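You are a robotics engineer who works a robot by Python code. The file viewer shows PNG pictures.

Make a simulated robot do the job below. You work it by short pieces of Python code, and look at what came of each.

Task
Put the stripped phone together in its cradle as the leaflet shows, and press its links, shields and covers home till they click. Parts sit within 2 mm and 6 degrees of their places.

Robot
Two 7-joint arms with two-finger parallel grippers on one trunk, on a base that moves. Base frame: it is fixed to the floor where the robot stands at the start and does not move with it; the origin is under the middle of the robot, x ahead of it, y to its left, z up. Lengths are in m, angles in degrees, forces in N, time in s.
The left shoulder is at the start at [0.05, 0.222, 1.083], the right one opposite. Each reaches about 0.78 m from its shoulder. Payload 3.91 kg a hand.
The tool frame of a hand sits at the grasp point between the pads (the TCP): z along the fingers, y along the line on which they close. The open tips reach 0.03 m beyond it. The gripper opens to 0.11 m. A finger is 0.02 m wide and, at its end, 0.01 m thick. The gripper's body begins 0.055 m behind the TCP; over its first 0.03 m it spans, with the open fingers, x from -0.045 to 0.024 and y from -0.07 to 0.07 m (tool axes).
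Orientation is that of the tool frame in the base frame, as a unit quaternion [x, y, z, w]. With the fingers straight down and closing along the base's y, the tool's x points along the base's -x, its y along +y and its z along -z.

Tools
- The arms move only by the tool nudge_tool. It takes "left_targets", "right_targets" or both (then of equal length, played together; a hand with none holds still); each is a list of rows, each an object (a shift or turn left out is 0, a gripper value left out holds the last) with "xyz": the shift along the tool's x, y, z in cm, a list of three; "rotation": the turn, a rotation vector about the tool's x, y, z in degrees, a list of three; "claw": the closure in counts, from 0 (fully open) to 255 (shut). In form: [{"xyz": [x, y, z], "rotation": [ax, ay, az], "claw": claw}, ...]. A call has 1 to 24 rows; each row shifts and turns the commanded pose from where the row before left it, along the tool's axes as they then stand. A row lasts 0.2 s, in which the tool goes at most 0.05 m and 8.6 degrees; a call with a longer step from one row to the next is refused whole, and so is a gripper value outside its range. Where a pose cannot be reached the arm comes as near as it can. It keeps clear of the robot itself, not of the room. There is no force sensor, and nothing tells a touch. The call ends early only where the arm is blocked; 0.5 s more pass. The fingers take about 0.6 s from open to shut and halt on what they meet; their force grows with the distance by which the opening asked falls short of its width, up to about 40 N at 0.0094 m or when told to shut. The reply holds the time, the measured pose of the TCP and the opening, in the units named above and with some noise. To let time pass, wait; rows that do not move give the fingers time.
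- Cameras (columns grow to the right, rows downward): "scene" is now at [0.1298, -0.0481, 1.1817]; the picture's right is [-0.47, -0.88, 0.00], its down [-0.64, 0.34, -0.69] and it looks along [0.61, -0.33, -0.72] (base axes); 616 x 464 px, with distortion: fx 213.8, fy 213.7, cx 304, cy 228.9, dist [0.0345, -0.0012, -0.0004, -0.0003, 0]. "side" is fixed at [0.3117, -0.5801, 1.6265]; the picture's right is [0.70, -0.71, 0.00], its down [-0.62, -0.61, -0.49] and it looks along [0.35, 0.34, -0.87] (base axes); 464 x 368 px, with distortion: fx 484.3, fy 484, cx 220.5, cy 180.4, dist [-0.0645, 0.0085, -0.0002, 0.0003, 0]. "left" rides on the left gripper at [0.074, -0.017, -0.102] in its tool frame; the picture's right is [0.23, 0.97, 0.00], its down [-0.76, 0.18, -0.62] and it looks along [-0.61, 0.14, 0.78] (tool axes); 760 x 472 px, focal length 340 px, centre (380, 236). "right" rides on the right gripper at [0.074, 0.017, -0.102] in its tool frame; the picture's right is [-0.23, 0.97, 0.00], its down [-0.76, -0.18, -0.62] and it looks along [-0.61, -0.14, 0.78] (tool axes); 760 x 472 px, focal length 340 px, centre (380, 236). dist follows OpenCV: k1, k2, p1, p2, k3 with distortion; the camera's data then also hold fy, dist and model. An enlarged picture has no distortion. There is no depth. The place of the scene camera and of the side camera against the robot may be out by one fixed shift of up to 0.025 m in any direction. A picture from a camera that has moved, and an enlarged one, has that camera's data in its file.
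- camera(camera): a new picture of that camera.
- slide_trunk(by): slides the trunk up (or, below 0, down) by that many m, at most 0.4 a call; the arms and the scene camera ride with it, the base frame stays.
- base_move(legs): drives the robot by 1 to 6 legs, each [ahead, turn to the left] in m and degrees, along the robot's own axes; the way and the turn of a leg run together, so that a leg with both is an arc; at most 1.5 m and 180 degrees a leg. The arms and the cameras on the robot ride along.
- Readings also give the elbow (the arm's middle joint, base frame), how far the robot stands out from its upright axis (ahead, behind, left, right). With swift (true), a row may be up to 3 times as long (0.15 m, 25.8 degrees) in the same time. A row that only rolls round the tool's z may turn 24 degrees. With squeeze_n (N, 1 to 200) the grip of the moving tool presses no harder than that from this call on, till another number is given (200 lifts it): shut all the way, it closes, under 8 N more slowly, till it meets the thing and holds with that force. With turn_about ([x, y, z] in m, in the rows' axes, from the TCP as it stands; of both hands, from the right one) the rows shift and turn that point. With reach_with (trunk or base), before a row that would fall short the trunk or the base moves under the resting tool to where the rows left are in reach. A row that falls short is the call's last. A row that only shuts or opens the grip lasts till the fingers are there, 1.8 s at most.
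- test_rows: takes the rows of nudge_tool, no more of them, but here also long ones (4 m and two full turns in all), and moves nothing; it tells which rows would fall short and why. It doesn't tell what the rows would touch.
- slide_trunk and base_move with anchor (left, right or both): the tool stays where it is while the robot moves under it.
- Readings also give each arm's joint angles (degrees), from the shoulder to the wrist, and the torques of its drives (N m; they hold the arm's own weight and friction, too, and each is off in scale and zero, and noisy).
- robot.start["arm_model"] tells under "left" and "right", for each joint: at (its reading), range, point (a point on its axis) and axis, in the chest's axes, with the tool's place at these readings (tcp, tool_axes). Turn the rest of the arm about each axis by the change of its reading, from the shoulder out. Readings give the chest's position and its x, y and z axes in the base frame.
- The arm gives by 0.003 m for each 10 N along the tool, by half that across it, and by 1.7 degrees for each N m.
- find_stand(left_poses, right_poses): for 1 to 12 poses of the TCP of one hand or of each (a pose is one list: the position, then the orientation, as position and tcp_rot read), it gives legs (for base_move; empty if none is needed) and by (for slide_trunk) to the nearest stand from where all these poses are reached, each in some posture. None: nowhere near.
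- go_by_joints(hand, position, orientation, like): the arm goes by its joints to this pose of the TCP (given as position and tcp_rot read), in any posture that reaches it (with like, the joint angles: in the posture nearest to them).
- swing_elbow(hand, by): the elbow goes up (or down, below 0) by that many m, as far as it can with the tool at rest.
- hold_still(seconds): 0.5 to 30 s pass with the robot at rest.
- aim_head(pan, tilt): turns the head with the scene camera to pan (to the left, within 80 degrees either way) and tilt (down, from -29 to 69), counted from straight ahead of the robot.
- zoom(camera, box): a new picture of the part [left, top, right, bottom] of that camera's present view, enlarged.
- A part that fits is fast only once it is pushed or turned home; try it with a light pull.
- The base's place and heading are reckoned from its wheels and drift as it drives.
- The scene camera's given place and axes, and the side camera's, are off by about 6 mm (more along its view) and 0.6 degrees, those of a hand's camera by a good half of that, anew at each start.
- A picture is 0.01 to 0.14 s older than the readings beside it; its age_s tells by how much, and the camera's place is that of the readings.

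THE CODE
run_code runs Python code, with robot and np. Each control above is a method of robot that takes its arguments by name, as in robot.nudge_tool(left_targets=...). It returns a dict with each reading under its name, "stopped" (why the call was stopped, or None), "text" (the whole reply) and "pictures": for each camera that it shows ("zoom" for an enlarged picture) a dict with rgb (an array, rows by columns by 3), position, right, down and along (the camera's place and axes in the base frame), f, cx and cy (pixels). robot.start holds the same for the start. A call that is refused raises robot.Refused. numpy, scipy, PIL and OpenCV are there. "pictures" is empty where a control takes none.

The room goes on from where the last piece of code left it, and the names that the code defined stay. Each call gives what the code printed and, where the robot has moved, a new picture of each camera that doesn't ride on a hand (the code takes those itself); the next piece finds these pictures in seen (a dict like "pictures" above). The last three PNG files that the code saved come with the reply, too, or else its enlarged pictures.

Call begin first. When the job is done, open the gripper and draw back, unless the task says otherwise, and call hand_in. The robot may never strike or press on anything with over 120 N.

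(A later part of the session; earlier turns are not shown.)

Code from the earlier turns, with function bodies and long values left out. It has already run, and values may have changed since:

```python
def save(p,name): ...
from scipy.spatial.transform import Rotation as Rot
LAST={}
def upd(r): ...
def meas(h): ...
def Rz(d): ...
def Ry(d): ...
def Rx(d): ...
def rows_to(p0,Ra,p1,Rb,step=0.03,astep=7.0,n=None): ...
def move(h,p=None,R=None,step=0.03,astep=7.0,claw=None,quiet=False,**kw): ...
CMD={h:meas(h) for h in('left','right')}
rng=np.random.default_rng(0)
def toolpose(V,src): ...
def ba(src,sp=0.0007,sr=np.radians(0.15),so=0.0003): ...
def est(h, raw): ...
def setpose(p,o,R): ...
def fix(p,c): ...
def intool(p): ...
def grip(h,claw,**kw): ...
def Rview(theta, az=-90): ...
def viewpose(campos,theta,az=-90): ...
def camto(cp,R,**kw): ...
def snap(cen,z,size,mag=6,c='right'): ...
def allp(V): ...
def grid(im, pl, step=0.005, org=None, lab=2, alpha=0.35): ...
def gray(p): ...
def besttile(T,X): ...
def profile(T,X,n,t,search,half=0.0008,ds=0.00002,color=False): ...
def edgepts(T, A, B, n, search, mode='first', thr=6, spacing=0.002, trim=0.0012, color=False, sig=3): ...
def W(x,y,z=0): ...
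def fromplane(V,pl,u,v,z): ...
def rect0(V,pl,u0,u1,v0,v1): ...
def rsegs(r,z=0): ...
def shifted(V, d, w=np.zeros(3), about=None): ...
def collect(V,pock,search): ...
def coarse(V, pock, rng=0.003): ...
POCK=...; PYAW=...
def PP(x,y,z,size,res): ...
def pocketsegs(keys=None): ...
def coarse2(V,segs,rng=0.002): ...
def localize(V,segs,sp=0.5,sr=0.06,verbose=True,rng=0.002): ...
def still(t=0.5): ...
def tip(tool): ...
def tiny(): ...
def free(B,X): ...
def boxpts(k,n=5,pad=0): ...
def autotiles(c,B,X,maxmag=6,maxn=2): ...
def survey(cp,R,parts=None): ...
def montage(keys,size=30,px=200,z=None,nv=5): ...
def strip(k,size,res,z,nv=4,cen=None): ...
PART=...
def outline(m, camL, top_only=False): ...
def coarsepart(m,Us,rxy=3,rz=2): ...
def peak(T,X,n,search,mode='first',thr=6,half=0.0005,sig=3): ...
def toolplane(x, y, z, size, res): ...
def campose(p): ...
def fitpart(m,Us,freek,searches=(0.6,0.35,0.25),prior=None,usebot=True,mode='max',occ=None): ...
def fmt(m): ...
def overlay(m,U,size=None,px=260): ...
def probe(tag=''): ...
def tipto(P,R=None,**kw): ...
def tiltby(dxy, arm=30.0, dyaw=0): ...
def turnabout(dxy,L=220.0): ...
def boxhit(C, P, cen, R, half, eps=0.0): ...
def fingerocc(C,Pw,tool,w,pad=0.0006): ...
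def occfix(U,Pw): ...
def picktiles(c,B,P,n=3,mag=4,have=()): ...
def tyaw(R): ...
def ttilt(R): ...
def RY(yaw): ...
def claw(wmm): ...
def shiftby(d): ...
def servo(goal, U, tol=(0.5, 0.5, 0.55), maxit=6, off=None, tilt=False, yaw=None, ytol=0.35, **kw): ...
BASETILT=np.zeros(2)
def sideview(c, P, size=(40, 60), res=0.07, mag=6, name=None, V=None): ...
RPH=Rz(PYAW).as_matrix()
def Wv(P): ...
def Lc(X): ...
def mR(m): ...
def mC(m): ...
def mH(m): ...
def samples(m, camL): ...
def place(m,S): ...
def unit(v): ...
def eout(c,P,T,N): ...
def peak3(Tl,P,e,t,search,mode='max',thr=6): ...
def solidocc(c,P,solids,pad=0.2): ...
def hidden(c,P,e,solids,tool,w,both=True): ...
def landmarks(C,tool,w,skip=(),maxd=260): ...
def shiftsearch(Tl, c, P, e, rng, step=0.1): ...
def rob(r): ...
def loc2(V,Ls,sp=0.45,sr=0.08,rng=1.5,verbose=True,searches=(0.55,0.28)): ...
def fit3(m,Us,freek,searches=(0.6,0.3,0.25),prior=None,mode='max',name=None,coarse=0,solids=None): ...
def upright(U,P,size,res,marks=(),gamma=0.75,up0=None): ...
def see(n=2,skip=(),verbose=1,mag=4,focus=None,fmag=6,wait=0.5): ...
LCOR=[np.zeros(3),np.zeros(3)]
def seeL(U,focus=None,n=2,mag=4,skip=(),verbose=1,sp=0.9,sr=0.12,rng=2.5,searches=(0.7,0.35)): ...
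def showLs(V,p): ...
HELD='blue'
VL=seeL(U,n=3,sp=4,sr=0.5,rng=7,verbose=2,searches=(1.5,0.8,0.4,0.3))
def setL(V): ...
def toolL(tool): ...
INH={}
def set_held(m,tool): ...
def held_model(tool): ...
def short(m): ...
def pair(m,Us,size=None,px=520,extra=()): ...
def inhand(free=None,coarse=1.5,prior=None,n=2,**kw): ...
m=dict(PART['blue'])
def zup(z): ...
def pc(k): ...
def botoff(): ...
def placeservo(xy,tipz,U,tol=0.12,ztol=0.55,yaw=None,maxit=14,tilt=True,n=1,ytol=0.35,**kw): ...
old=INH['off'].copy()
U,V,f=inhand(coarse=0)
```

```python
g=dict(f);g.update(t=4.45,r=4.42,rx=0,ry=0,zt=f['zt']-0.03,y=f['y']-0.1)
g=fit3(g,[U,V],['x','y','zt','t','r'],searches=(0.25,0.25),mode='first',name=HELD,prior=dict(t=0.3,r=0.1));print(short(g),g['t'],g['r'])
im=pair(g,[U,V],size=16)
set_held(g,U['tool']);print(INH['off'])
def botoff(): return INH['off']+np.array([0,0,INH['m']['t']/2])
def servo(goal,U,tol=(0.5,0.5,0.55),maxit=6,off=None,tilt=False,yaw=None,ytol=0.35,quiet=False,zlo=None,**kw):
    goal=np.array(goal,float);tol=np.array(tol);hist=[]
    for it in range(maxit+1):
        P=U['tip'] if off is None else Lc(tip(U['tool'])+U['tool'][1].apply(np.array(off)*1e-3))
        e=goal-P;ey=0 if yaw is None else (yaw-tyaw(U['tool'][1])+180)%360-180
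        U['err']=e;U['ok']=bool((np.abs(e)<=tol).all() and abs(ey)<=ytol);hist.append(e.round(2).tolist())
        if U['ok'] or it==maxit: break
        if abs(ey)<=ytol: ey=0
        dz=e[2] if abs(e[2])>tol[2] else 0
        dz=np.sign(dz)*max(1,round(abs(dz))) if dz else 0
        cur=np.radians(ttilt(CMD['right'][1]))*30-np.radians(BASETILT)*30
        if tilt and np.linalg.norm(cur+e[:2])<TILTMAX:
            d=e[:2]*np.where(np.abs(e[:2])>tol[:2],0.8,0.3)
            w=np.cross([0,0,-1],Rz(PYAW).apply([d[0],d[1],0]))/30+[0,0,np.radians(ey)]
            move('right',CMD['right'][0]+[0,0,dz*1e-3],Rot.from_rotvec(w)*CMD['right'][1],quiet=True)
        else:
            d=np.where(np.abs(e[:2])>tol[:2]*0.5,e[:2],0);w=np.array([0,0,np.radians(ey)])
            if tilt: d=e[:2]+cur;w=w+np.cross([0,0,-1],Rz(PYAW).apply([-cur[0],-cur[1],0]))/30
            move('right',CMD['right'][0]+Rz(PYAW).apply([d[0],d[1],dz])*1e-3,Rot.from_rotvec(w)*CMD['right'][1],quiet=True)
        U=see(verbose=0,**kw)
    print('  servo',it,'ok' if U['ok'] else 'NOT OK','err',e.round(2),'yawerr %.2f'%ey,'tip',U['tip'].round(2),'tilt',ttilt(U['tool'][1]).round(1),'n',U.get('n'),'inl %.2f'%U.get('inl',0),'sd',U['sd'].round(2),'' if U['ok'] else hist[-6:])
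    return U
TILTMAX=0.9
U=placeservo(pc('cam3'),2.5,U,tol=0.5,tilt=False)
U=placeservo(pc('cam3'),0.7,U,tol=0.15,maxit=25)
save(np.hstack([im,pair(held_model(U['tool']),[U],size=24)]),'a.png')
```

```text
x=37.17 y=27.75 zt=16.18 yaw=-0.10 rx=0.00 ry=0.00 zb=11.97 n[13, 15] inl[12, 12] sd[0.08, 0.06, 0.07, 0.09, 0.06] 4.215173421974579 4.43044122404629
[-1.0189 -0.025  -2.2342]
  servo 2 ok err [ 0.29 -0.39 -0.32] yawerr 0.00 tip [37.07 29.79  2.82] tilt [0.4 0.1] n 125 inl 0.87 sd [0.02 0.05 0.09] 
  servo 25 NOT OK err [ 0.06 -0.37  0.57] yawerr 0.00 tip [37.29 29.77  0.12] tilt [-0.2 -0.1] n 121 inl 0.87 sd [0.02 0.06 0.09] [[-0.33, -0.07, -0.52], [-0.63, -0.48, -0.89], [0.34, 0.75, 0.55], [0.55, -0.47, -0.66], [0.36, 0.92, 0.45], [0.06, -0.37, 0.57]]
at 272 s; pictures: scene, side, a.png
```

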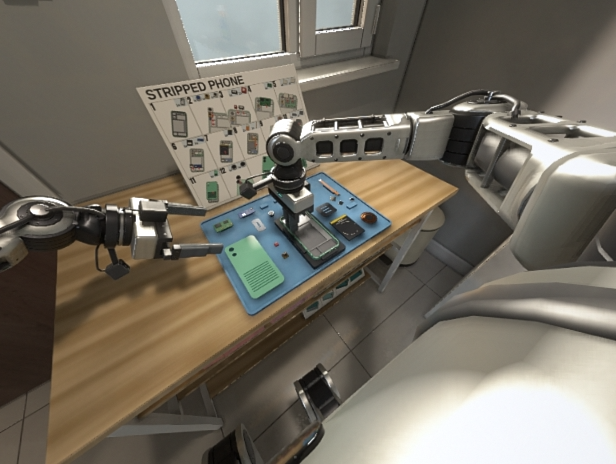

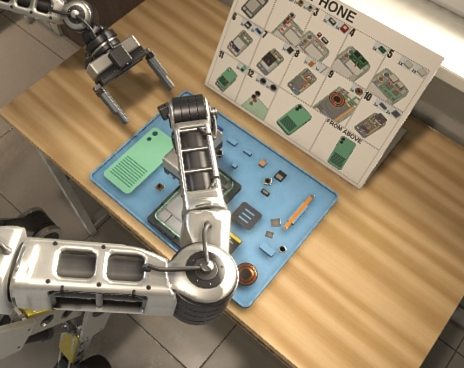

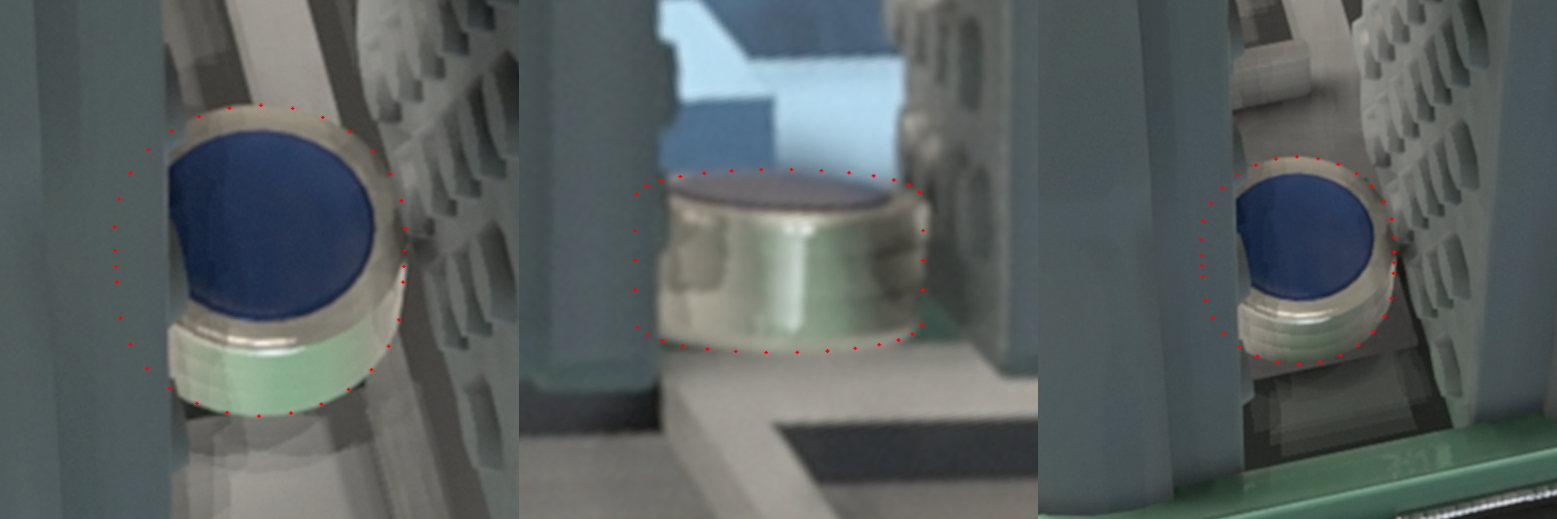

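```python
shiftby([0,0,10])
p0=CMD['right'][0];Rb=RY(-90)
def settilt(tx,ty,p=None,R=None):
    w=np.cross([0,0,-1],RPH@[np.radians(tx),np.radians(ty),0])
    move('right',p,Rot.from_rotvec(w)*(Rb if R is None else R),quiet=True)
LOG=[]
for ax in(0,1):
    for a in list(np.arange(-1.5,1.51,0.333))+list(np.arange(1.167,-1.51,-0.333)):
        t=[a,0] if ax==0 else [0,a];settilt(*t);U=see(n=1,verbose=0)
        LOG.append((t,U['tip'],ttilt(U['tool'][1]),LAST['right_joint angles']))
        print(np.round(t,2),'tip',U['tip'].round(2),'tilt',ttilt(U['tool'][1]).round(2),'tcp',(U['tip'][:2]-np.radians(ttilt(U['tool'][1]))*30).round(2),LAST['right_joint angles'])
settilt(0,0);tiny()
```

```text
[-1.5  0. ] tip [36.08 30.51  9.89] tilt [-1.64 -0.  ] tcp [36.94 30.51] [74.0, 49.3, -84.5, 101.9, 79.6, -86.7, 138.3]
[-1.17  0.  ] tip [36.8  29.99  9.82] tilt [-1.23  0.05] tcp [37.44 29.96] [73.9, 49.5, -84.5, 102.2, 79.3, -86.3, 138.3]
[-0.83  0.  ] tip [36.81 30.15  9.95] tilt [-1.17  0.04] tcp [37.43 30.13] [73.9, 49.5, -84.5, 102.2, 79.3, -86.3, 138.3]
[-0.5  0. ] tip [36.8  30.02  9.8 ] tilt [-0.53  0.16] tcp [37.08 29.94] [73.8, 49.9, -84.4, 102.9, 78.8, -85.8, 138.7]
[-0.17  0.  ] tip [37.32 29.82  9.8 ] tilt [-0.16 -0.09] tcp [37.4  29.87] [73.8, 50.0, -84.5, 103.2, 78.3, -85.7, 139.0]
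[0.16 0.  ] tip [37.31 29.8   9.85] tilt [-0.11 -0.11] tcp [37.36 29.86] [73.8, 50.0, -84.5, 103.1, 78.3, -85.7, 139.0]
[0.5 0. ] tip [37.85 30.57  9.75] tilt [ 0.56 -0.01] tcp [37.56 30.57] [73.6, 50.2, -84.4, 103.7, 77.7, -85.2, 139.3]
[0.83 0.  ] tip [38.69 29.97  9.86] tilt [ 0.62 -0.03] tcp [38.36 29.98] [73.7, 50.2, -84.4, 103.5, 77.7, -85.2, 139.1]
[1.16 0.  ] tip [38.65 29.97  9.73] tilt [1.25 0.11] tcp [37.99 29.92] [73.5, 50.6, -84.3, 104.2, 77.2, -84.7, 139.4]
[1.5 0. ] tip [38.67 29.97  9.85] tilt [1.3 0.1] tcp [37.99 29.92] [73.5, 50.6, -84.4, 104.2, 77.2, -84.7, 139.4]
[1.17 0.  ] tip [38.68 29.97  9.78] tilt [1.25 0.11] tcp [38.03 29.91] [73.5, 50.6, -84.4, 104.2, 77.2, -84.7, 139.4]
[0.83 0.  ] tip [38.68 30.05  9.94] tilt [ 0.62 -0.  ] tcp [38.35 30.05] [73.6, 50.2, -84.4, 103.5, 77.7, -85.3, 139.1]
[0.5 0. ] tip [38.65 30.01  9.83] tilt [0.58 0.  ] tcp [38.35 30.01] [73.6, 50.2, -84.3, 103.5, 77.7, -85.3, 139.1]
[0.17 0.  ] tip [37.19 29.75  9.81] tilt [0.19 0.25] tcp [37.09 29.62] [73.5, 50.3, -84.2, 103.4, 78.2, -85.3, 138.8]
[-0.16  0.  ] tip [37.27 29.8   9.78] tilt [-0.15 -0.1 ] tcp [37.35 29.85] [73.7, 50.0, -84.3, 103.1, 78.2, -85.8, 139.0]
[-0.5  0. ] tip [37.28 29.79 10.91] tilt [-0.49  0.15] tcp [37.54 29.72] [73.7, 49.9, -84.2, 102.8, 78.8, -86.0, 138.5]
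[-0.83  0.  ] tip [36.5  30.52  9.93] tilt [-0.8 -0.2] tcp [36.92 30.62] [73.7, 49.6, -84.3, 102.7, 78.7, -86.4, 138.8]
[-1.16  0.  ] tip [36.48 30.48  9.87] tilt [-1.22  0.07] tcp [37.12 30.44] [73.7, 49.5, -84.2, 102.3, 79.2, -86.5, 138.4]
[-1.5  0. ] tip [36.52 30.51  9.78] tilt [-1.28  0.09] tcp [37.18 30.46] [73.7, 49.5, -84.2, 102.3, 79.2, -86.5, 138.4]
[ 0.  -1.5] tip [37.51 30.05 10.03] tilt [-0.04 -1.39] tcp [37.53 30.78] [73.9, 49.3, -84.7, 103.3, 77.3, -86.7, 139.8]
[ 0.   -1.17] tip [37.56 29.27 10.02] tilt [-0.04 -1.38] tcp [37.59 29.99] [73.9, 49.4, -84.6, 103.2, 77.3, -86.7, 139.7]
[ 0.   -0.83] tip [37.54 29.29 10.97] tilt [-0.14 -0.72] tcp [37.62 29.67] [73.8, 49.7, -84.3, 103.1, 78.0, -86.4, 139.2]
[ 0.  -0.5] tip [37.58 29.27 11.02] tilt [-0.15 -0.7 ] tcp [37.66 29.64] [73.8, 49.7, -84.3, 103.1, 77.9, -86.4, 139.2]
[ 0.   -0.17] tip [37.55 29.22  9.96] tilt [ 0.12 -0.26] tcp [37.48 29.36] [73.5, 50.1, -84.2, 103.3, 77.8, -85.8, 139.1]
[0.   0.16] tip [37.52 29.3  10.04] tilt [-0.23  0.01] tcp [37.64 29.3 ] [73.5, 50.0, -84.1, 102.9, 78.4, -85.9, 138.7]
[0.  0.5] tip [37.96 29.97  9.95] tilt [0.07 0.4 ] tcp [37.92 29.76] [73.4, 50.2, -83.9, 103.1, 78.4, -85.5, 138.6]
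[0.   0.83] tip [37.98 30.02  9.99] tilt [0.06 0.43] tcp [37.95 29.79] [73.4, 50.2, -83.9, 103.1, 78.4, -85.5, 138.6]
[0.   1.16] tip [37.97 29.93  9.91] tilt [-0.06  1.11] tcp [38.   29.35] [73.2, 50.5, -83.6, 102.9, 78.9, -85.1, 138.1]
[0.  1.5] tip [37.99 29.96  9.95] tilt [-0.06  1.14] tcp [38.02 29.37] [73.2, 50.5, -83.6, 102.9, 78.9, -85.1, 138.1]
[0.   1.17] tip [37.98 29.99  9.95] tilt [-0.06  1.11] tcp [38.01 29.41] [73.2, 50.5, -83.7, 102.9, 78.9, -85.1, 138.1]
[0.   0.83] tip [37.13 30.6   9.93] tilt [-0.04  1.08] tcp [37.15 30.03] [73.1, 50.5, -83.7, 103.1, 78.9, -85.1, 138.3]
[0.  0.5] tip [37.09 30.23  9.73] tilt [0.   0.43] tcp [37.09 30.01] [73.3, 50.3, -83.9, 103.3, 78.3, -85.5, 138.7]
[0.   0.17] tip [37.07 30.16  9.69] tilt [0.01 0.4 ] tcp [37.06 29.95] [73.3, 50.3, -83.9, 103.3, 78.3, -85.5, 138.7]
[ 0.   -0.16] tip [37.99 29.81  9.72] tilt [ 0.12 -0.28] tcp [37.92 29.96] [73.4, 49.9, -84.1, 103.2, 77.8, -85.9, 139.1]
[ 0.  -0.5] tip [37.31 28.8   9.66] tilt [ 0.12 -0.31] tcp [37.25 28.97] [73.4, 50.1, -84.1, 103.3, 77.8, -85.9, 139.0]
[ 0.   -0.83] tip [37.35 28.88  9.69] tilt [-0.18 -0.71] tcp [37.44 29.25] [73.5, 49.7, -84.2, 103.0, 77.8, -86.4, 139.1]
[ 0.   -1.16] tip [37.94 29.24 10.24] tilt [-0.1  -1.14] tcp [37.99 29.83] [73.7, 49.4, -84.3, 103.0, 77.5, -86.8, 139.4]
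[ 0.  -1.5] tip [37.91 29.24 10.23] tilt [-0.1  -1.17] tcp [37.96 29.85] [73.7, 49.4, -84.3, 103.0, 77.5, -86.8, 139.4]
at 309 s; pictures: scene, side, t.png
```

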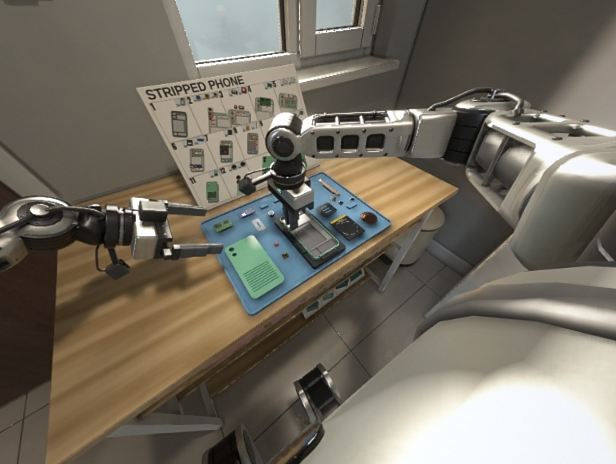

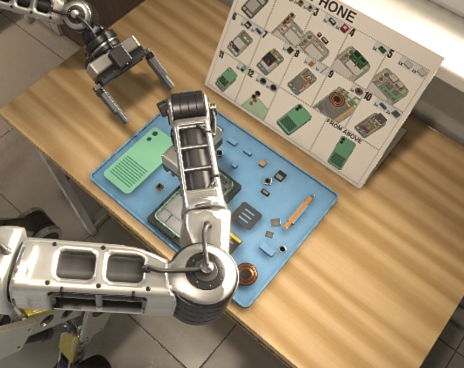

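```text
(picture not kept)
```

```python
la=np.radians(144.5);LAT=np.array([[np.cos(la),np.sin(la)],[-np.sin(la),np.cos(la)]])
def ctip(): return Lc(tip(CMD['right']))
def path(poses,**kw):
    # poses: list of (tip in phone mm, R, rows); one call
    p0,Ra=CMD['right'];rows=[]
    for P,R,n in poses:
        p=Wv(P)-R.apply([0,0,0.03]);rows+=rows_to(p0,Ra,p,R,n=n);p0,Ra=p,R
    r=upd(robot.nudge_tool(right_targets=rows,**kw))
    if r['stopped']:
        print('STOPPED',r['stopped']);print(r['text']);CMD['right']=meas('right');raise RuntimeError('stopped')
    CMD['right']=(p0,Ra);return r
JIG=[]
def servo(goal,U,tol=(0.5,0.5,0.55),maxit=6,off=None,tilt=False,yaw=None,ytol=0.35,amp=1.3,**kw):
    goal=np.array(goal,float);tol=np.array(tol);hist=[];lastj=None
    for it in range(maxit+1):
        P=U['tip'] if off is None else Lc(tip(U['tool'])+U['tool'][1].apply(np.array(off)*1e-3))
        e=goal-P;ey=0 if yaw is None else (yaw-tyaw(U['tool'][1])+180)%360-180
        JIG.append((lastj,U['tip']-ctip(),(U['tip'][:2]@LAT.T)%1))
        U['err']=e;U['ok']=bool((np.abs(e)<=tol).all() and abs(ey)<=ytol);hist.append(e.round(2).tolist())
        if U['ok'] or it==maxit: break
        if abs(ey)<=ytol: ey=0
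        dz=np.sign(e[2])*max(1,round(abs(e[2]))) if abs(e[2])>tol[2] else 0
        K=np.round(LAT@e[:2])+np.array([[i,j] for i in(-1,0,1) for j in(-1,0,1)]);c=(np.abs(e[:2]-K@LAT)/tol[:2]).max(1)
        if (np.abs(e[:2])<=tol[:2]).all(): d=np.zeros(2);good=True
        else: d=K[c.argmin()]@LAT;good=c.min()<=1.05
        if not good: d=np.round(LAT@e[:2])@LAT
        T=ctip()+[d[0],d[1],dz];R=Rz(ey)*CMD['right'][1];n=max(1,int(np.ceil(abs(dz)/4)))
        if good or abs(dz)>1 or (it==0 and np.linalg.norm(d)>0): path([(T,R,n)]);lastj=None
        else:
            a=rng.uniform(0,2*np.pi);s=np.radians(amp*rng.uniform(0.45,1));lastj=(a,s)
            path([(T,Rot.from_rotvec(RPH@[s*np.cos(a),s*np.sin(a),0])*R,n),(T,Rot.from_rotvec(RPH@[s*np.cos(a),s*np.sin(a),0])*R,1),(T,R,1)])
        U=see(verbose=0,**kw)
    print('  servo',it,'ok' if U['ok'] else 'NOT OK','err',e.round(2),'yawerr %.2f'%ey,'tip',U['tip'].round(2),'tilt',ttilt(U['tool'][1]).round(1),'n',U.get('n'),'inl %.2f'%U.get('inl',0),'sd',U['sd'].round(2),'' if U['ok'] else hist[-8:])
    return U
U=see(n=1)
U=placeservo(pc('cam3'),2.0,U,tol=0.6,ztol=0.7)
U=placeservo(pc('cam3'),0.9,U,tol=0.15,ztol=0.75,maxit=25)
for j in JIG: print(None if j[0] is None else np.round(np.degrees(j[0]),1),j[1].round(2),j[2].round(2))
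save(pair(held_model(U['tool']),[U],size=24),'a.png')
```

```text
right loc n 138 inl 0.88 corr [-0.29 -0.39 -0.25 -0.03  0.02 -0.12] sd [0.02 0.05 0.08] 
 tip [37.04 29.71 10.11] cmd [37.53 31.24 11.  ] yaw -90.00 tilt [0.03 0.01] w 0.0087
  servo 1 ok err [ 0.18 -0.38  0.1 ] yawerr 0.00 tip [37.17 29.78  1.9 ] tilt [ 0.1 -0. ] n 126 inl 0.87 sd [0.02 0.05 0.09] 
  servo 6 ok err [-0.07  0.08 -0.08] yawerr 0.00 tip [37.42 29.32  0.98] tilt [0.1 0.1] n 127 inl 0.87 sd [0.02 0.05 0.09] 
None [-0.49 -1.52 -0.89] [0.1 0.3]
None [-0.36 -1.46 -1.1 ] [0.03 0.17]
None [-0.36 -1.46 -1.1 ] [0.03 0.17]
[299.    0.8] [-0.29 -1.6  -1.16] [0.9  0.25]
[54.8  0.7] [-0.34 -1.67 -0.94] [0.9  0.33]
[155.6   1. ] [ 0.1  -1.36 -0.9 ] [0.72 0.83]
[70.1  1.1] [ 0.55 -0.6  -0.91] [0.79 0.95]
[312.6   0.8] [-0.35 -0.6  -0.95] [0.53 0.48]
[182.9   1. ] [-0.34 -0.52 -1.02] [0.56 0.4 ]
at 319 s; pictures: scene, side, a.png
```

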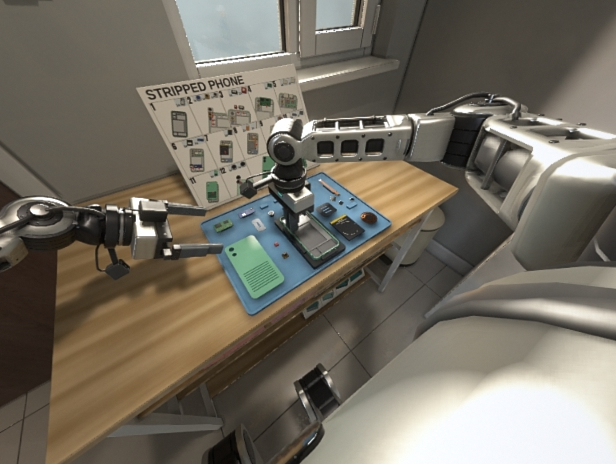

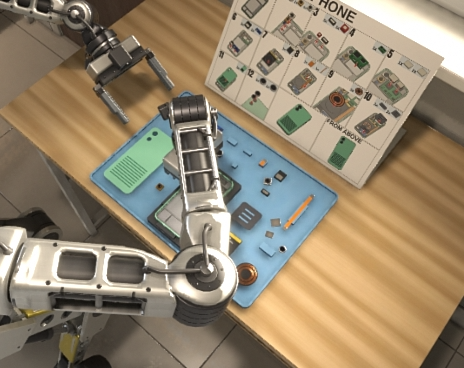

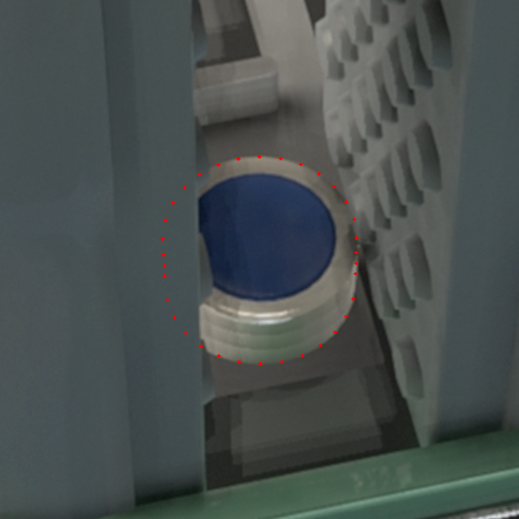

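```python
def target(k,xy,zb,yaw=0):
    m=dict(PART[k]);m.update(x=xy[0],y=xy[1],zt=zb+m['t'],yaw=yaw,rx=0,ry=0);m.pop('q',None);return m
def release(wmm,tg,name,up=15,size=None,free=None):
    global HELD
    grip('right',claw(wmm));still(0.5)
    if up: shiftby([0,0,up])
    PART[name]=tg;HELD=name
    U=see(focus=mC(tg));V=seeL(U,focus=mC(tg),n=1);HELD=None
    f=fit3(tg,[U,V],free or ['x','y','zt']+([] if 'r' in tg else ['yaw']),name=name,searches=(0.6,0.3));print('target',short(tg));print('fit   ',short(f))
    save(pair(f,[U,V],size=size),'a.png');return U,V,f
PART['blue'].update(r=4.42,t=4.22)
U,V,f=release(13,target('blue',pc('cam3'),-2),'blue')
```

```text
claw 225 w 0.0129 None
right loc n 237 inl 0.91 corr [-0.05 -0.93 -0.35 -0.01  0.01 -0.01] sd [0.02 0.03 0.04] 
 tip [37.67 27.96 16.09] cmd [37.76 29.84 17.  ] yaw -89.96 tilt [0.11 0.04] w 0.0129
left loc n 381 inl 0.88 corr [-0.17 -0.09  0.19  0.02  0.01  0.02] sd [0.13 0.15 0.12] 
target x=37.33 y=28.38 zt=2.22 yaw=0.00 rx=0.00 ry=0.00 zb=-2.00 
fit    x=37.20 y=28.47 zt=1.90 yaw=0.00 rx=0.00 ry=0.00 zb=-2.32 n[28, 8] inl[22, 6] sd[0.04, 0.07, 0.07]
at 321 s; pictures: scene, side, a.png
```

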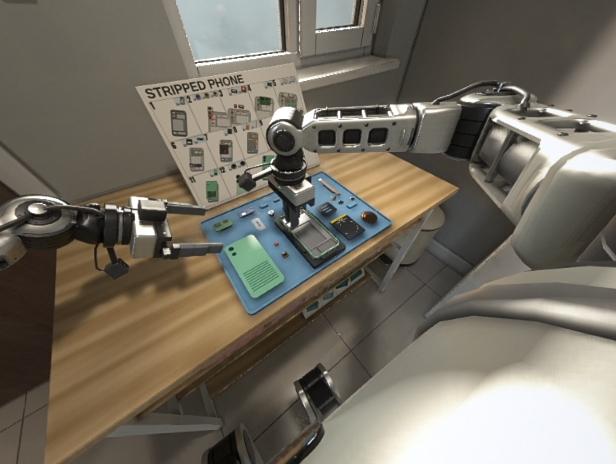

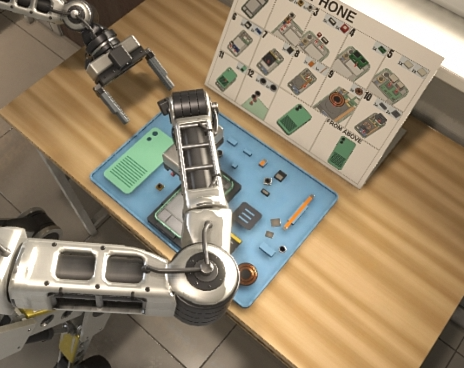

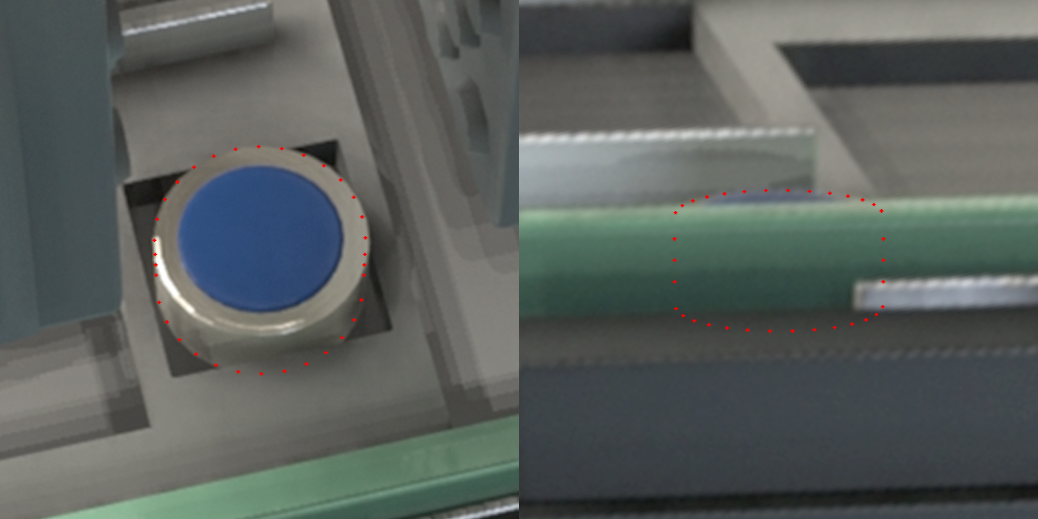

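```python
def hidden(c,P,e,solids,tool,w,both=True):
    h=(P[:,2]<-0.35)&(np.abs(P[:,0]-4.2)<77)&(np.abs(P[:,1]-4.4)<37)
    for off in((-0.35,0.35) if both else (0.0,)):
        Q=P+e*off+unit(c-P)*0.9;h|=solidocc(c,Q,solids)
        if tool is not None: h|=fingerocc(Wv(c),Wv(Q),tool,w,0.0002)
    return h
PART['blue']=f
def travel(xy,z,R=None,zs=25):
    p=ctip();R=CMD['right'][1] if R is None else R
    if p[2]<zs: tipto([p[0],p[1],zs],step=0.015)
    tipto([xy[0],xy[1],max(zs,z)],R)
    if z<zs: tipto([xy[0],xy[1],z],R,step=0.015)
def approach(name,yaw,width,overlap,dx=0,gap=7,zs=25,tol=(0.45,0.45,0.55),tilt=None,n=2,tipz=None):
    # dx: where the part's centre lies along tool x from the tip
    m=PART[name];R=RY(yaw) if tilt is None else RY(yaw)*Ry(tilt);ax=(RPH.T@RY(yaw).apply([1,0,0]))[:2];xy=np.array([m['x'],m['y']])-ax*dx
    p=ctip()
    if p[2]<zs: tipto([p[0],p[1],zs],step=0.015)
    grip('right',claw(width+gap));travel(xy,m['zt']+m.get('up',0)+7,R,zs)
    z=m['zt']-overlap if tipz is None else tipz
    U=see(n=n);U=servo([*xy,m['zt']+m.get('up',0)+2.5],U,tol=(0.7,0.7,0.8),yaw=yaw,n=n)
    return servo([*xy,z],U,tol=tol,yaw=yaw,maxit=12,n=n)
def close(name,U,width,sq=0.6):
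    global HELD
    grip('right',claw(width-sq),squeeze_n=200);still(0.5);HELD=name
    m=dict(PART[name]);t,R=toolL(U['tool']);c=mC(m);c=c-R[:,1]*((c-t)@R[:,1]);m.update(x=c[0],y=c[1]);set_held(m,U['tool']);print('off at grip',INH['off'].round(2))
U=approach('gold',-90,12.8,1.5,dx=-0.7)
close('gold',U,12.8)
U,V,f=inhand(prior=dict(rx=1,ry=1),mode='first')
save(pair(f,[U,V]),'a.png')
```

```text
claw 209 w 0.0197 None
right loc n 109 inl 0.83 corr [-0.01 -0.33 -0.25 -0.03  0.13  0.03] sd [0.04 0.1  0.13] 
 tip [-14.35  84.28  -4.73] cmd [-13.88  85.02  -3.75] yaw -89.97 tilt [-0.04  0.07] w 0.0197
  servo 2 ok err [-0.19  0.45 -0.34] yawerr -0.02 tip [-13.69  84.57  -7.91] tilt [0.1 0.1] n 94 inl 0.91 sd [0.06 0.1  0.15] 
  servo 4 ok err [0.08 0.03 0.24] yawerr -0.02 tip [-13.96  84.99 -14.09] tilt [0.1 0.1] n 94 inl 0.91 sd [0.06 0.1  0.15] 
claw 227 w 0.0126 None
off at grip [-0.67  0.    0.5 ]
right loc n 70 inl 0.89 corr [ 0.01 -0.12  0.28 -0.03 -0.    0.  ] sd [0.15 0.15 0.25] 
 tip [-13.96  85.03 -14.11] cmd [-14.69  85.6  -13.75] yaw -89.99 tilt [0.09 0.07] w 0.0127
left loc n 339 inl 0.78 corr [ 0. -0.  0. -0. -0.  0.] sd [0.13 0.18 0.15] 
pred x=-13.96 y=84.37 zt=-12.37 yaw=0.03 rx=-0.00 ry=-0.00 zb=-16.87 n[24, 24, 23, 24, 23, 23] inl[12, 12, 16, 18, 19, 20] sd[0.02, 0.02, 0.07, 0.12, 0.23, 0.05, 0.06]
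fit  x=-14.03 y=84.46 zt=-11.60 yaw=-0.03 rx=-1.15 ry=-0.11 zb=-16.10 n[9, 13] inl[9, 12] sd[0.13, 0.08, 0.07, 0.46, 0.73, 0.84]
at 333 s; pictures: scene, side, a.png
```

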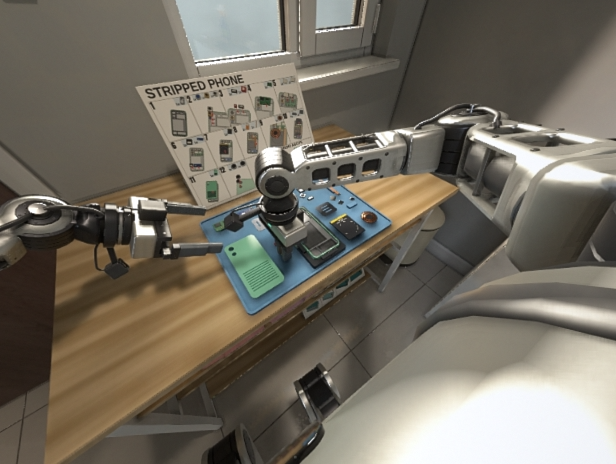

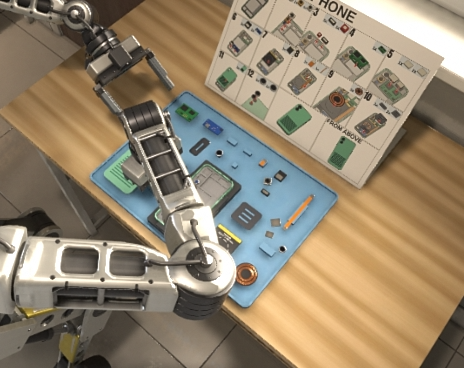

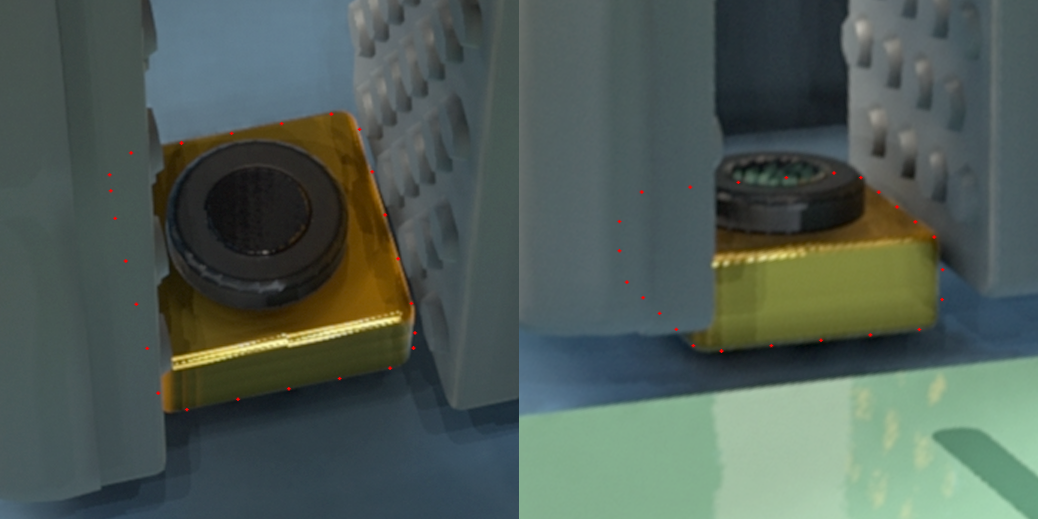

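```python
def carry(xy,z,yaw=None,zs=25,R=None):
    # put the held part's centre over xy with the tip at z
    if R is None: R=CMD['right'][1] if yaw is None else RY(yaw)
    o=(RPH.T@R.apply(INH['off']))[:2];travel(np.array(xy)-o,z,R,zs)
set_held(f,U['tool'])
carry(pc('cam2'),14,-90)
U,V,f=inhand(prior=dict(rx=1,ry=1,yaw=1),mode='first',coarse=0.8)
set_held(f,U['tool']);print(INH['off'],botoff())
save(pair(f,[U,V]),'a.png')
```

```text
right loc n 187 inl 0.89 corr [ 0.49 -0.11  0.04  0.03  0.02  0.04] sd [0.02 0.03 0.04] 
 tip [51.12 28.15 12.49] cmd [50.1  28.97 14.  ] yaw -89.95 tilt [0.08 0.06] w 0.0127
left loc n 364 inl 0.89 corr [-0.05  0.02  0.25  0.02  0.02  0.01] sd [0.13 0.15 0.12] 
pred x=51.04 y=27.57 zt=15.00 yaw=0.00 rx=-1.17 ry=-0.10 zb=10.50 n[9, 13] inl[9, 12] sd[0.13, 0.08, 0.07, 0.46, 0.73, 0.84]
fit  x=51.04 y=27.38 zt=14.57 yaw=0.19 rx=-2.18 ry=0.06 zb=10.07 n[9, 10] inl[5, 9] sd[0.1, 0.07, 0.07, 0.55, 0.66, 0.71]
[-0.7641 -0.0856  0.1695] [-0.7641 -0.0856  2.4195]
at 336 s; pictures: scene, side, a.png
```

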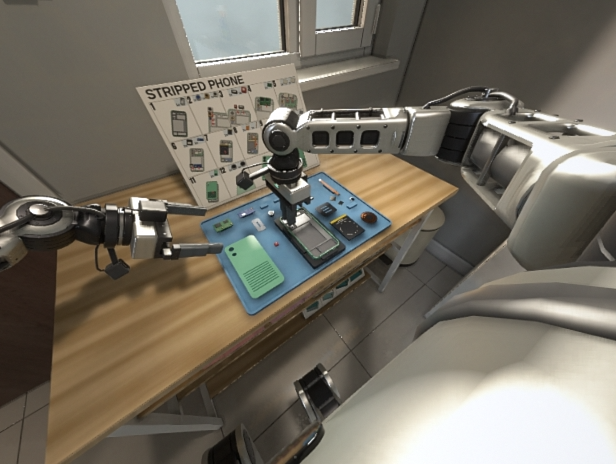

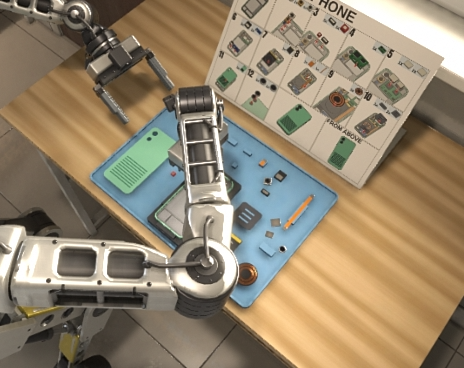

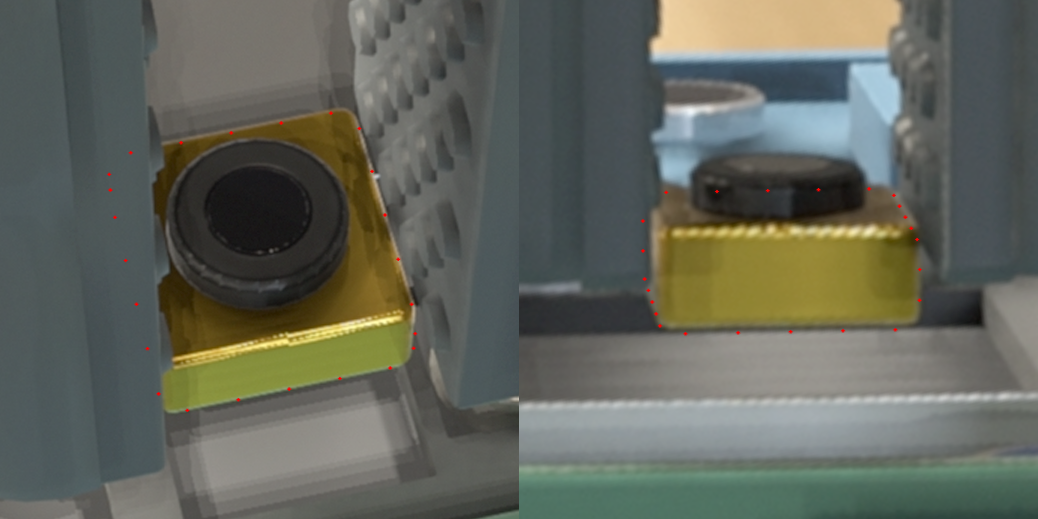

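```python
g=dict(f);g.update(rx=0,ry=0,yaw=0.05,zt=14.85,y=27.5)
g=fit3(g,[U,V],['x','y','zt','rx'],searches=(0.2,0.2),mode='max',name=HELD,prior=dict(rx=0.7));print(short(g))
im=pair(g,[U,V],size=20);set_held(g,U['tool']);print(INH['off'])
U=placeservo(pc('cam2'),6.3,U,tol=0.6,ztol=0.7,yaw=0)
U=placeservo(pc('cam2'),2.8,U,tol=0.15,ztol=0.6,maxit=25,yaw=0,ytol=0.5)
print(short(held_model(U['tool'])))
save(np.hstack([im,pair(held_model(U['tool']),[U],size=26)]),'a.png')
```

```text
x=51.04 y=27.52 zt=14.80 yaw=0.05 rx=-0.46 ry=0.00 zb=10.30 n[9, 7] inl[9, 6] sd[2.0, 0.07, 0.06, 0.45]
[-0.6229 -0.0852 -0.0589]
  servo 2 ok err [0.03 0.2  0.32] yawerr -0.03 tip [50.07 28.81  5.98] tilt [0.1 0. ] n 130 inl 0.88 sd [0.03 0.05 0.09] 
  servo 1 ok err [ 0.03  0.1  -0.15] yawerr -0.05 tip [50.07 28.91  2.95] tilt [0.1 0.1] n 130 inl 0.89 sd [0.03 0.05 0.09] 
x=49.98 y=28.29 zt=5.26 yaw=0.05 rx=-0.46 ry=-0.00 zb=0.76 n[9, 7] inl[9, 6] sd[2.0, 0.07, 0.06, 0.45]
at 340 s; pictures: scene, side, a.png
```

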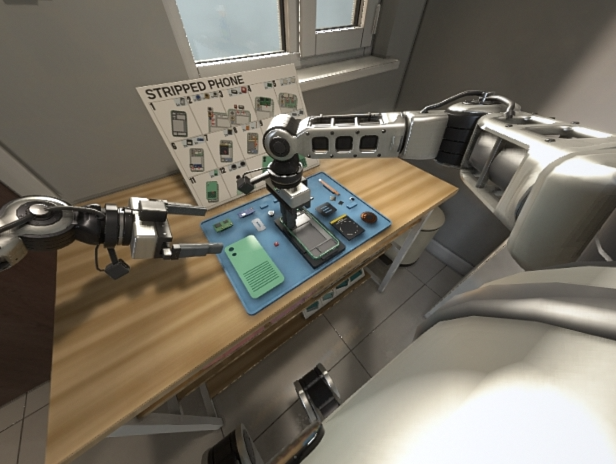

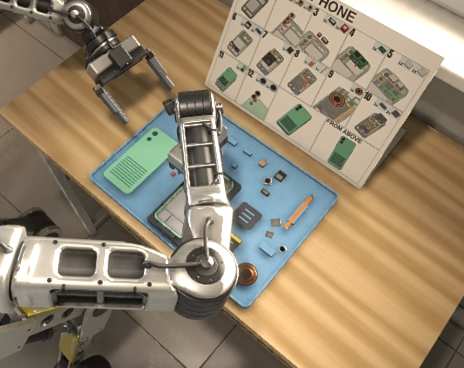

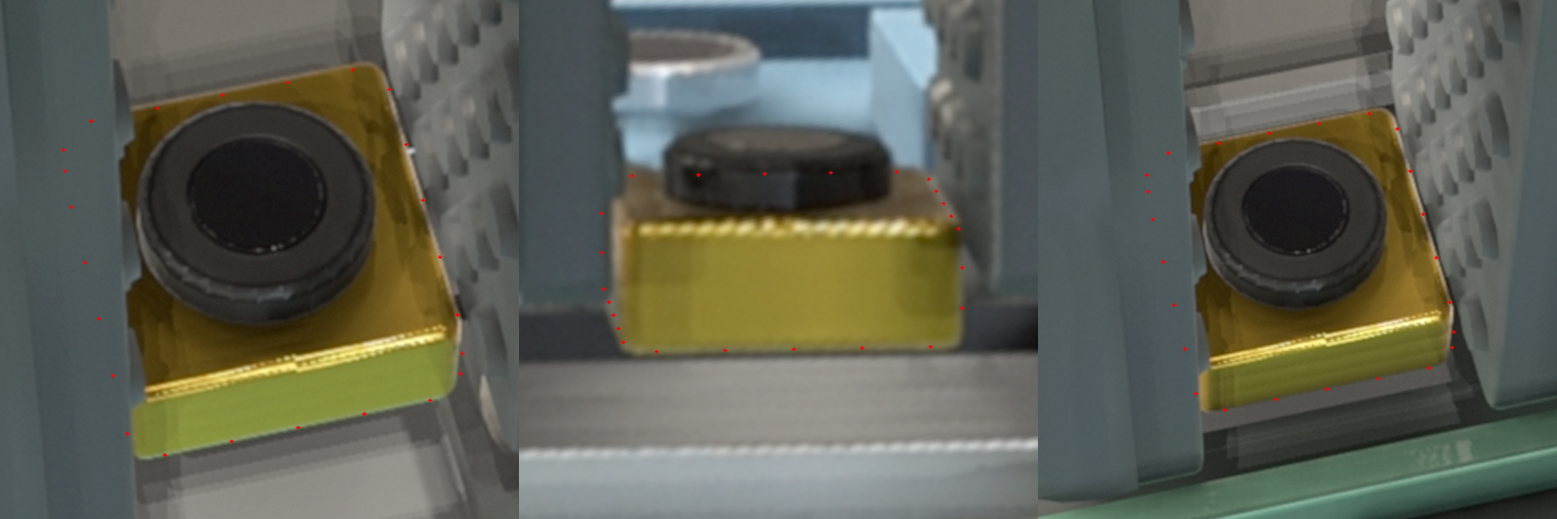

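```python
U,V,f=release(17,target('gold',pc('cam2'),-2.2),'gold')
```

```text
claw 216 w 0.0167 None
right loc n 197 inl 0.90 corr [-0.09 -0.17 -0.03  0.01  0.01 -0.02] sd [0.02 0.03 0.04] 
 tip [49.52 29.37 18.91] cmd [49.28 29.55 19.  ] yaw -89.95 tilt [0.08 0.06] w 0.0167
left loc n 374 inl 0.87 corr [-0.05  0.02  0.27  0.03  0.01  0.01] sd [0.13 0.15 0.12] 
target x=50.02 y=28.39 zt=2.30 yaw=0.00 rx=0.00 ry=0.00 zb=-2.20 
fit    x=50.18 y=28.25 zt=2.50 yaw=1.27 rx=0.00 ry=0.00 zb=-2.00 n[10, 7] inl[6, 6] sd[0.08, 0.1, 0.1, 0.75]
at 342 s; pictures: scene, side, a.png
```

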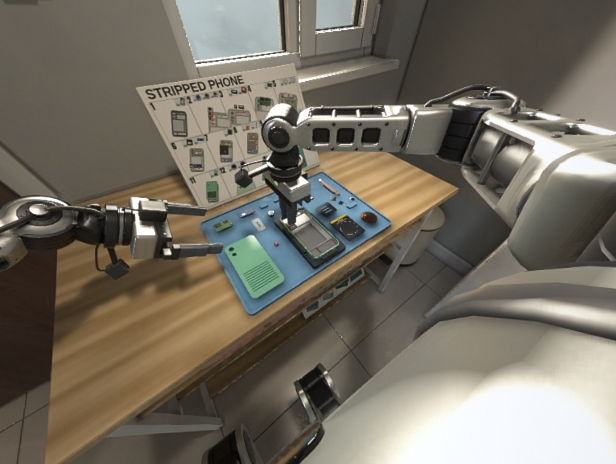

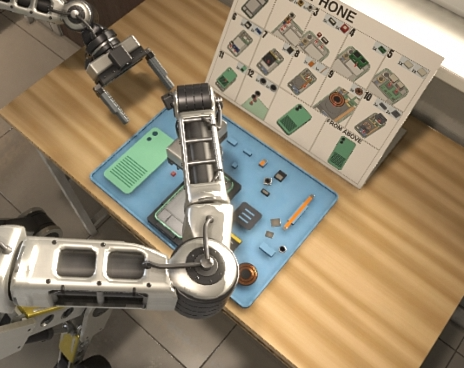

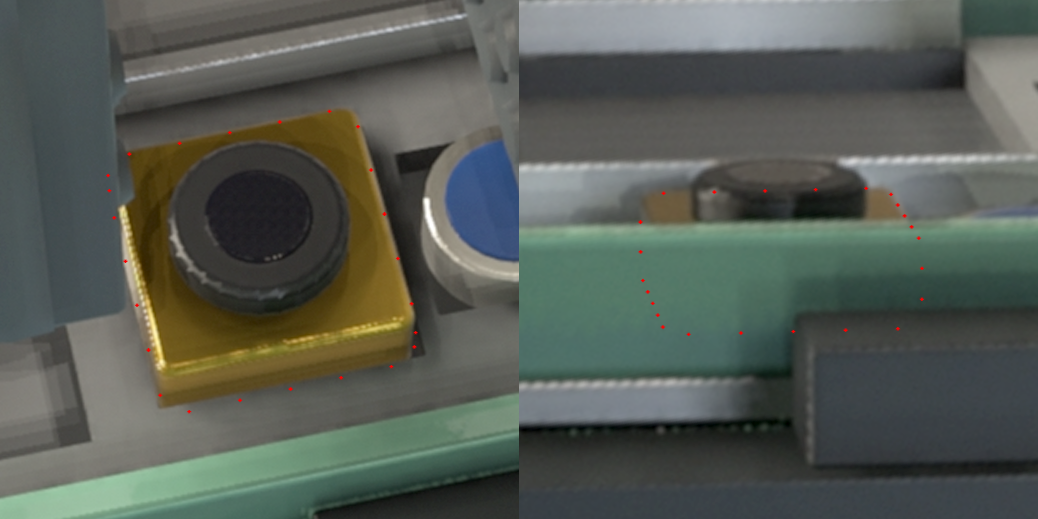

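```python
f.update(zt=2.4,yaw=0.8);PART['gold']=f
U=approach('cam1',32,14.8,1.3,dx=-4.2,gap=4,tol=(0.35,0.35,0.5))
V=seeL(U,n=1);a=pair(PART['cam1'],[U,V],size=40)
def close(name,U,width,sq=0.6,slow=None):
    global HELD
    if slow: grip('right',255,squeeze_n=slow);still(1.5)
    else: grip('right',claw(width-sq),squeeze_n=200);still(0.5)
    HELD=name
    m=dict(PART[name]);t,R=toolL(U['tool']);c=mC(m);c=c-R[:,1]*((c-t)@R[:,1]);m.update(x=c[0],y=c[1]);set_held(m,U['tool']);print('off at grip',INH['off'].round(2),'w',LAST['right_width'])
close('cam1',U,14.8,slow=1)
U,V,f=inhand(prior=dict(rx=1,ry=1))
save(np.vstack([a,pair(f,[U,V],size=30)]),'a.png')
```

```text
claw 211 w 0.0188 None
right loc n 181 inl 0.87 corr [-0.27 -0.21 -0.42  0.23 -0.15  0.14] sd [0.04 0.06 0.11] 
 tip [134.89 -75.42  -5.41] cmd [133.47 -75.84  -3.83] yaw 32.13 tilt [0.04 0.4 ] w 0.0188
  servo 1 ok err [ 0.09 -0.11 -0.36] yawerr -0.12 tip [133.37 -75.72  -7.98] tilt [0.  0.4] n 178 inl 0.85 sd [0.04 0.06 0.1 ] 
  servo 2 ok err [0.04 0.21 0.38] yawerr -0.10 tip [133.43 -76.05 -14.12] tilt [-0.   0.2] n 155 inl 0.80 sd [0.04 0.08 0.11] 
left loc n 360 inl 0.79 corr [ 0. -0.  0. -0.  0. -0.] sd [0.18 0.16 0.15] 
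claw 255 w 0.0147 None
off at grip [-4.34  0.    0.56] w 0.0147
right loc n 136 inl 0.80 corr [ 0.18  0.08 -0.5   0.04 -0.09  0.06] sd [0.06 0.13 0.17] 
 tip [133.38 -76.16 -13.94] cmd [132.07 -76.07 -13.83] yaw 32.08 tilt [-0.05  0.19] w 0.0147
left loc n 347 inl 0.80 corr [ 0. -0.  0. -0.  0. -0.] sd [0.19 0.16 0.15] 
pred x=137.06 y=-73.85 zt=-12.26 yaw=31.99 rx=-0.06 ry=0.02 zb=-16.73 n[25, 22, 26, 18, 24, 19] inl[24, 22, 13, 16, 11, 10] sd[0.02, 0.02, 0.07, 0.12, 0.2, 0.05, 0.06]
fit  x=137.11 y=-73.78 zt=-12.29 yaw=32.61 rx=0.52 ry=0.49 zb=-16.76 n[12, 11] inl[10, 9] sd[0.08, 0.07, 0.07, 0.51, 0.68, 0.64]
at 356 s; pictures: scene, side, a.png
```

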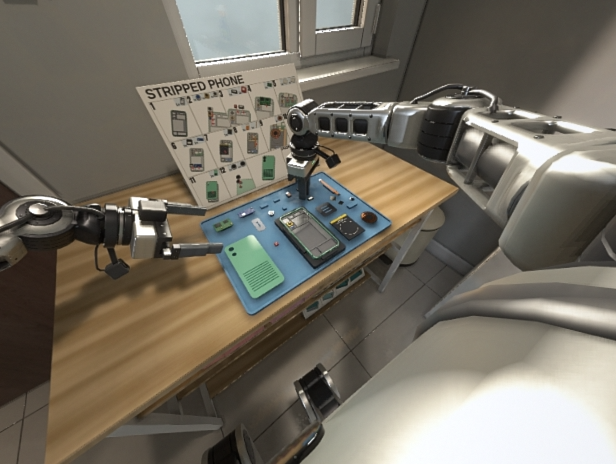

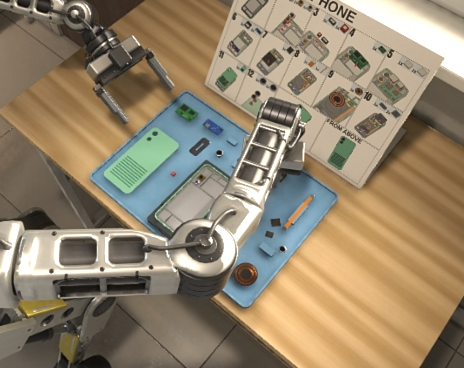

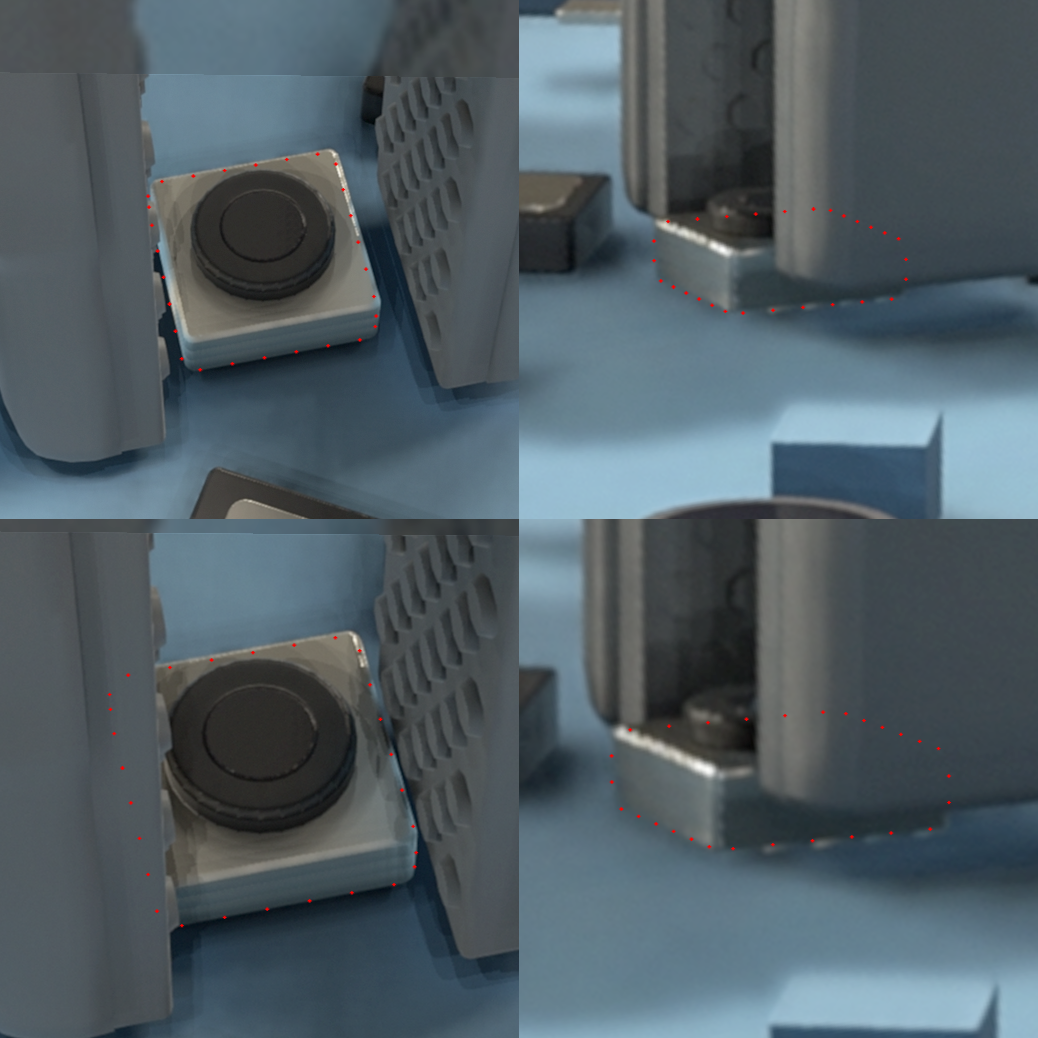

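```python
grip('right',255,squeeze_n=2.5);still(0.5)
set_held(held_model(U['tool']),U['tool'])
carry(pc('cam1'),16,0)
U,V,f=inhand(prior=dict(rx=0.7,ry=0.7,yaw=0.5),mode='first',coarse=0,searches=(0.45,0.25))
print(LAST['right_width'])
save(pair(f,[U,V],size=26,px=650),'a.png')
```

```text
claw 255 w 0.0147 None
right loc n 200 inl 0.81 corr [ 0.07 -0.78 -0.14  0.2  -0.05  0.11] sd [0.04 0.04 0.09] 
 tip [64.31 27.44 14.91] cmd [63.66 28.39 16.  ] yaw 0.29 tilt [-0.04  0.31] w 0.0147
left loc n 350 inl 0.87 corr [-0.16 -0.02  0.2   0.03  0.    0.01] sd [0.13 0.15 0.13] 
pred x=68.65 y=27.47 zt=16.59 yaw=0.20 rx=0.09 ry=0.14 zb=12.11 n[25, 22, 26, 18, 24, 19] inl[24, 22, 13, 16, 11, 10] sd[0.02, 0.02, 0.07, 0.12, 0.2, 0.05, 0.06]
fit  x=68.81 y=27.01 zt=16.43 yaw=0.15 rx=0.04 ry=-0.07 zb=11.96 n[11, 12] inl[11, 11] sd[0.04, 0.66, 0.09, 0.59, 0.43, 0.33]
0.0147
at 360 s; pictures: scene, side, a.png
```

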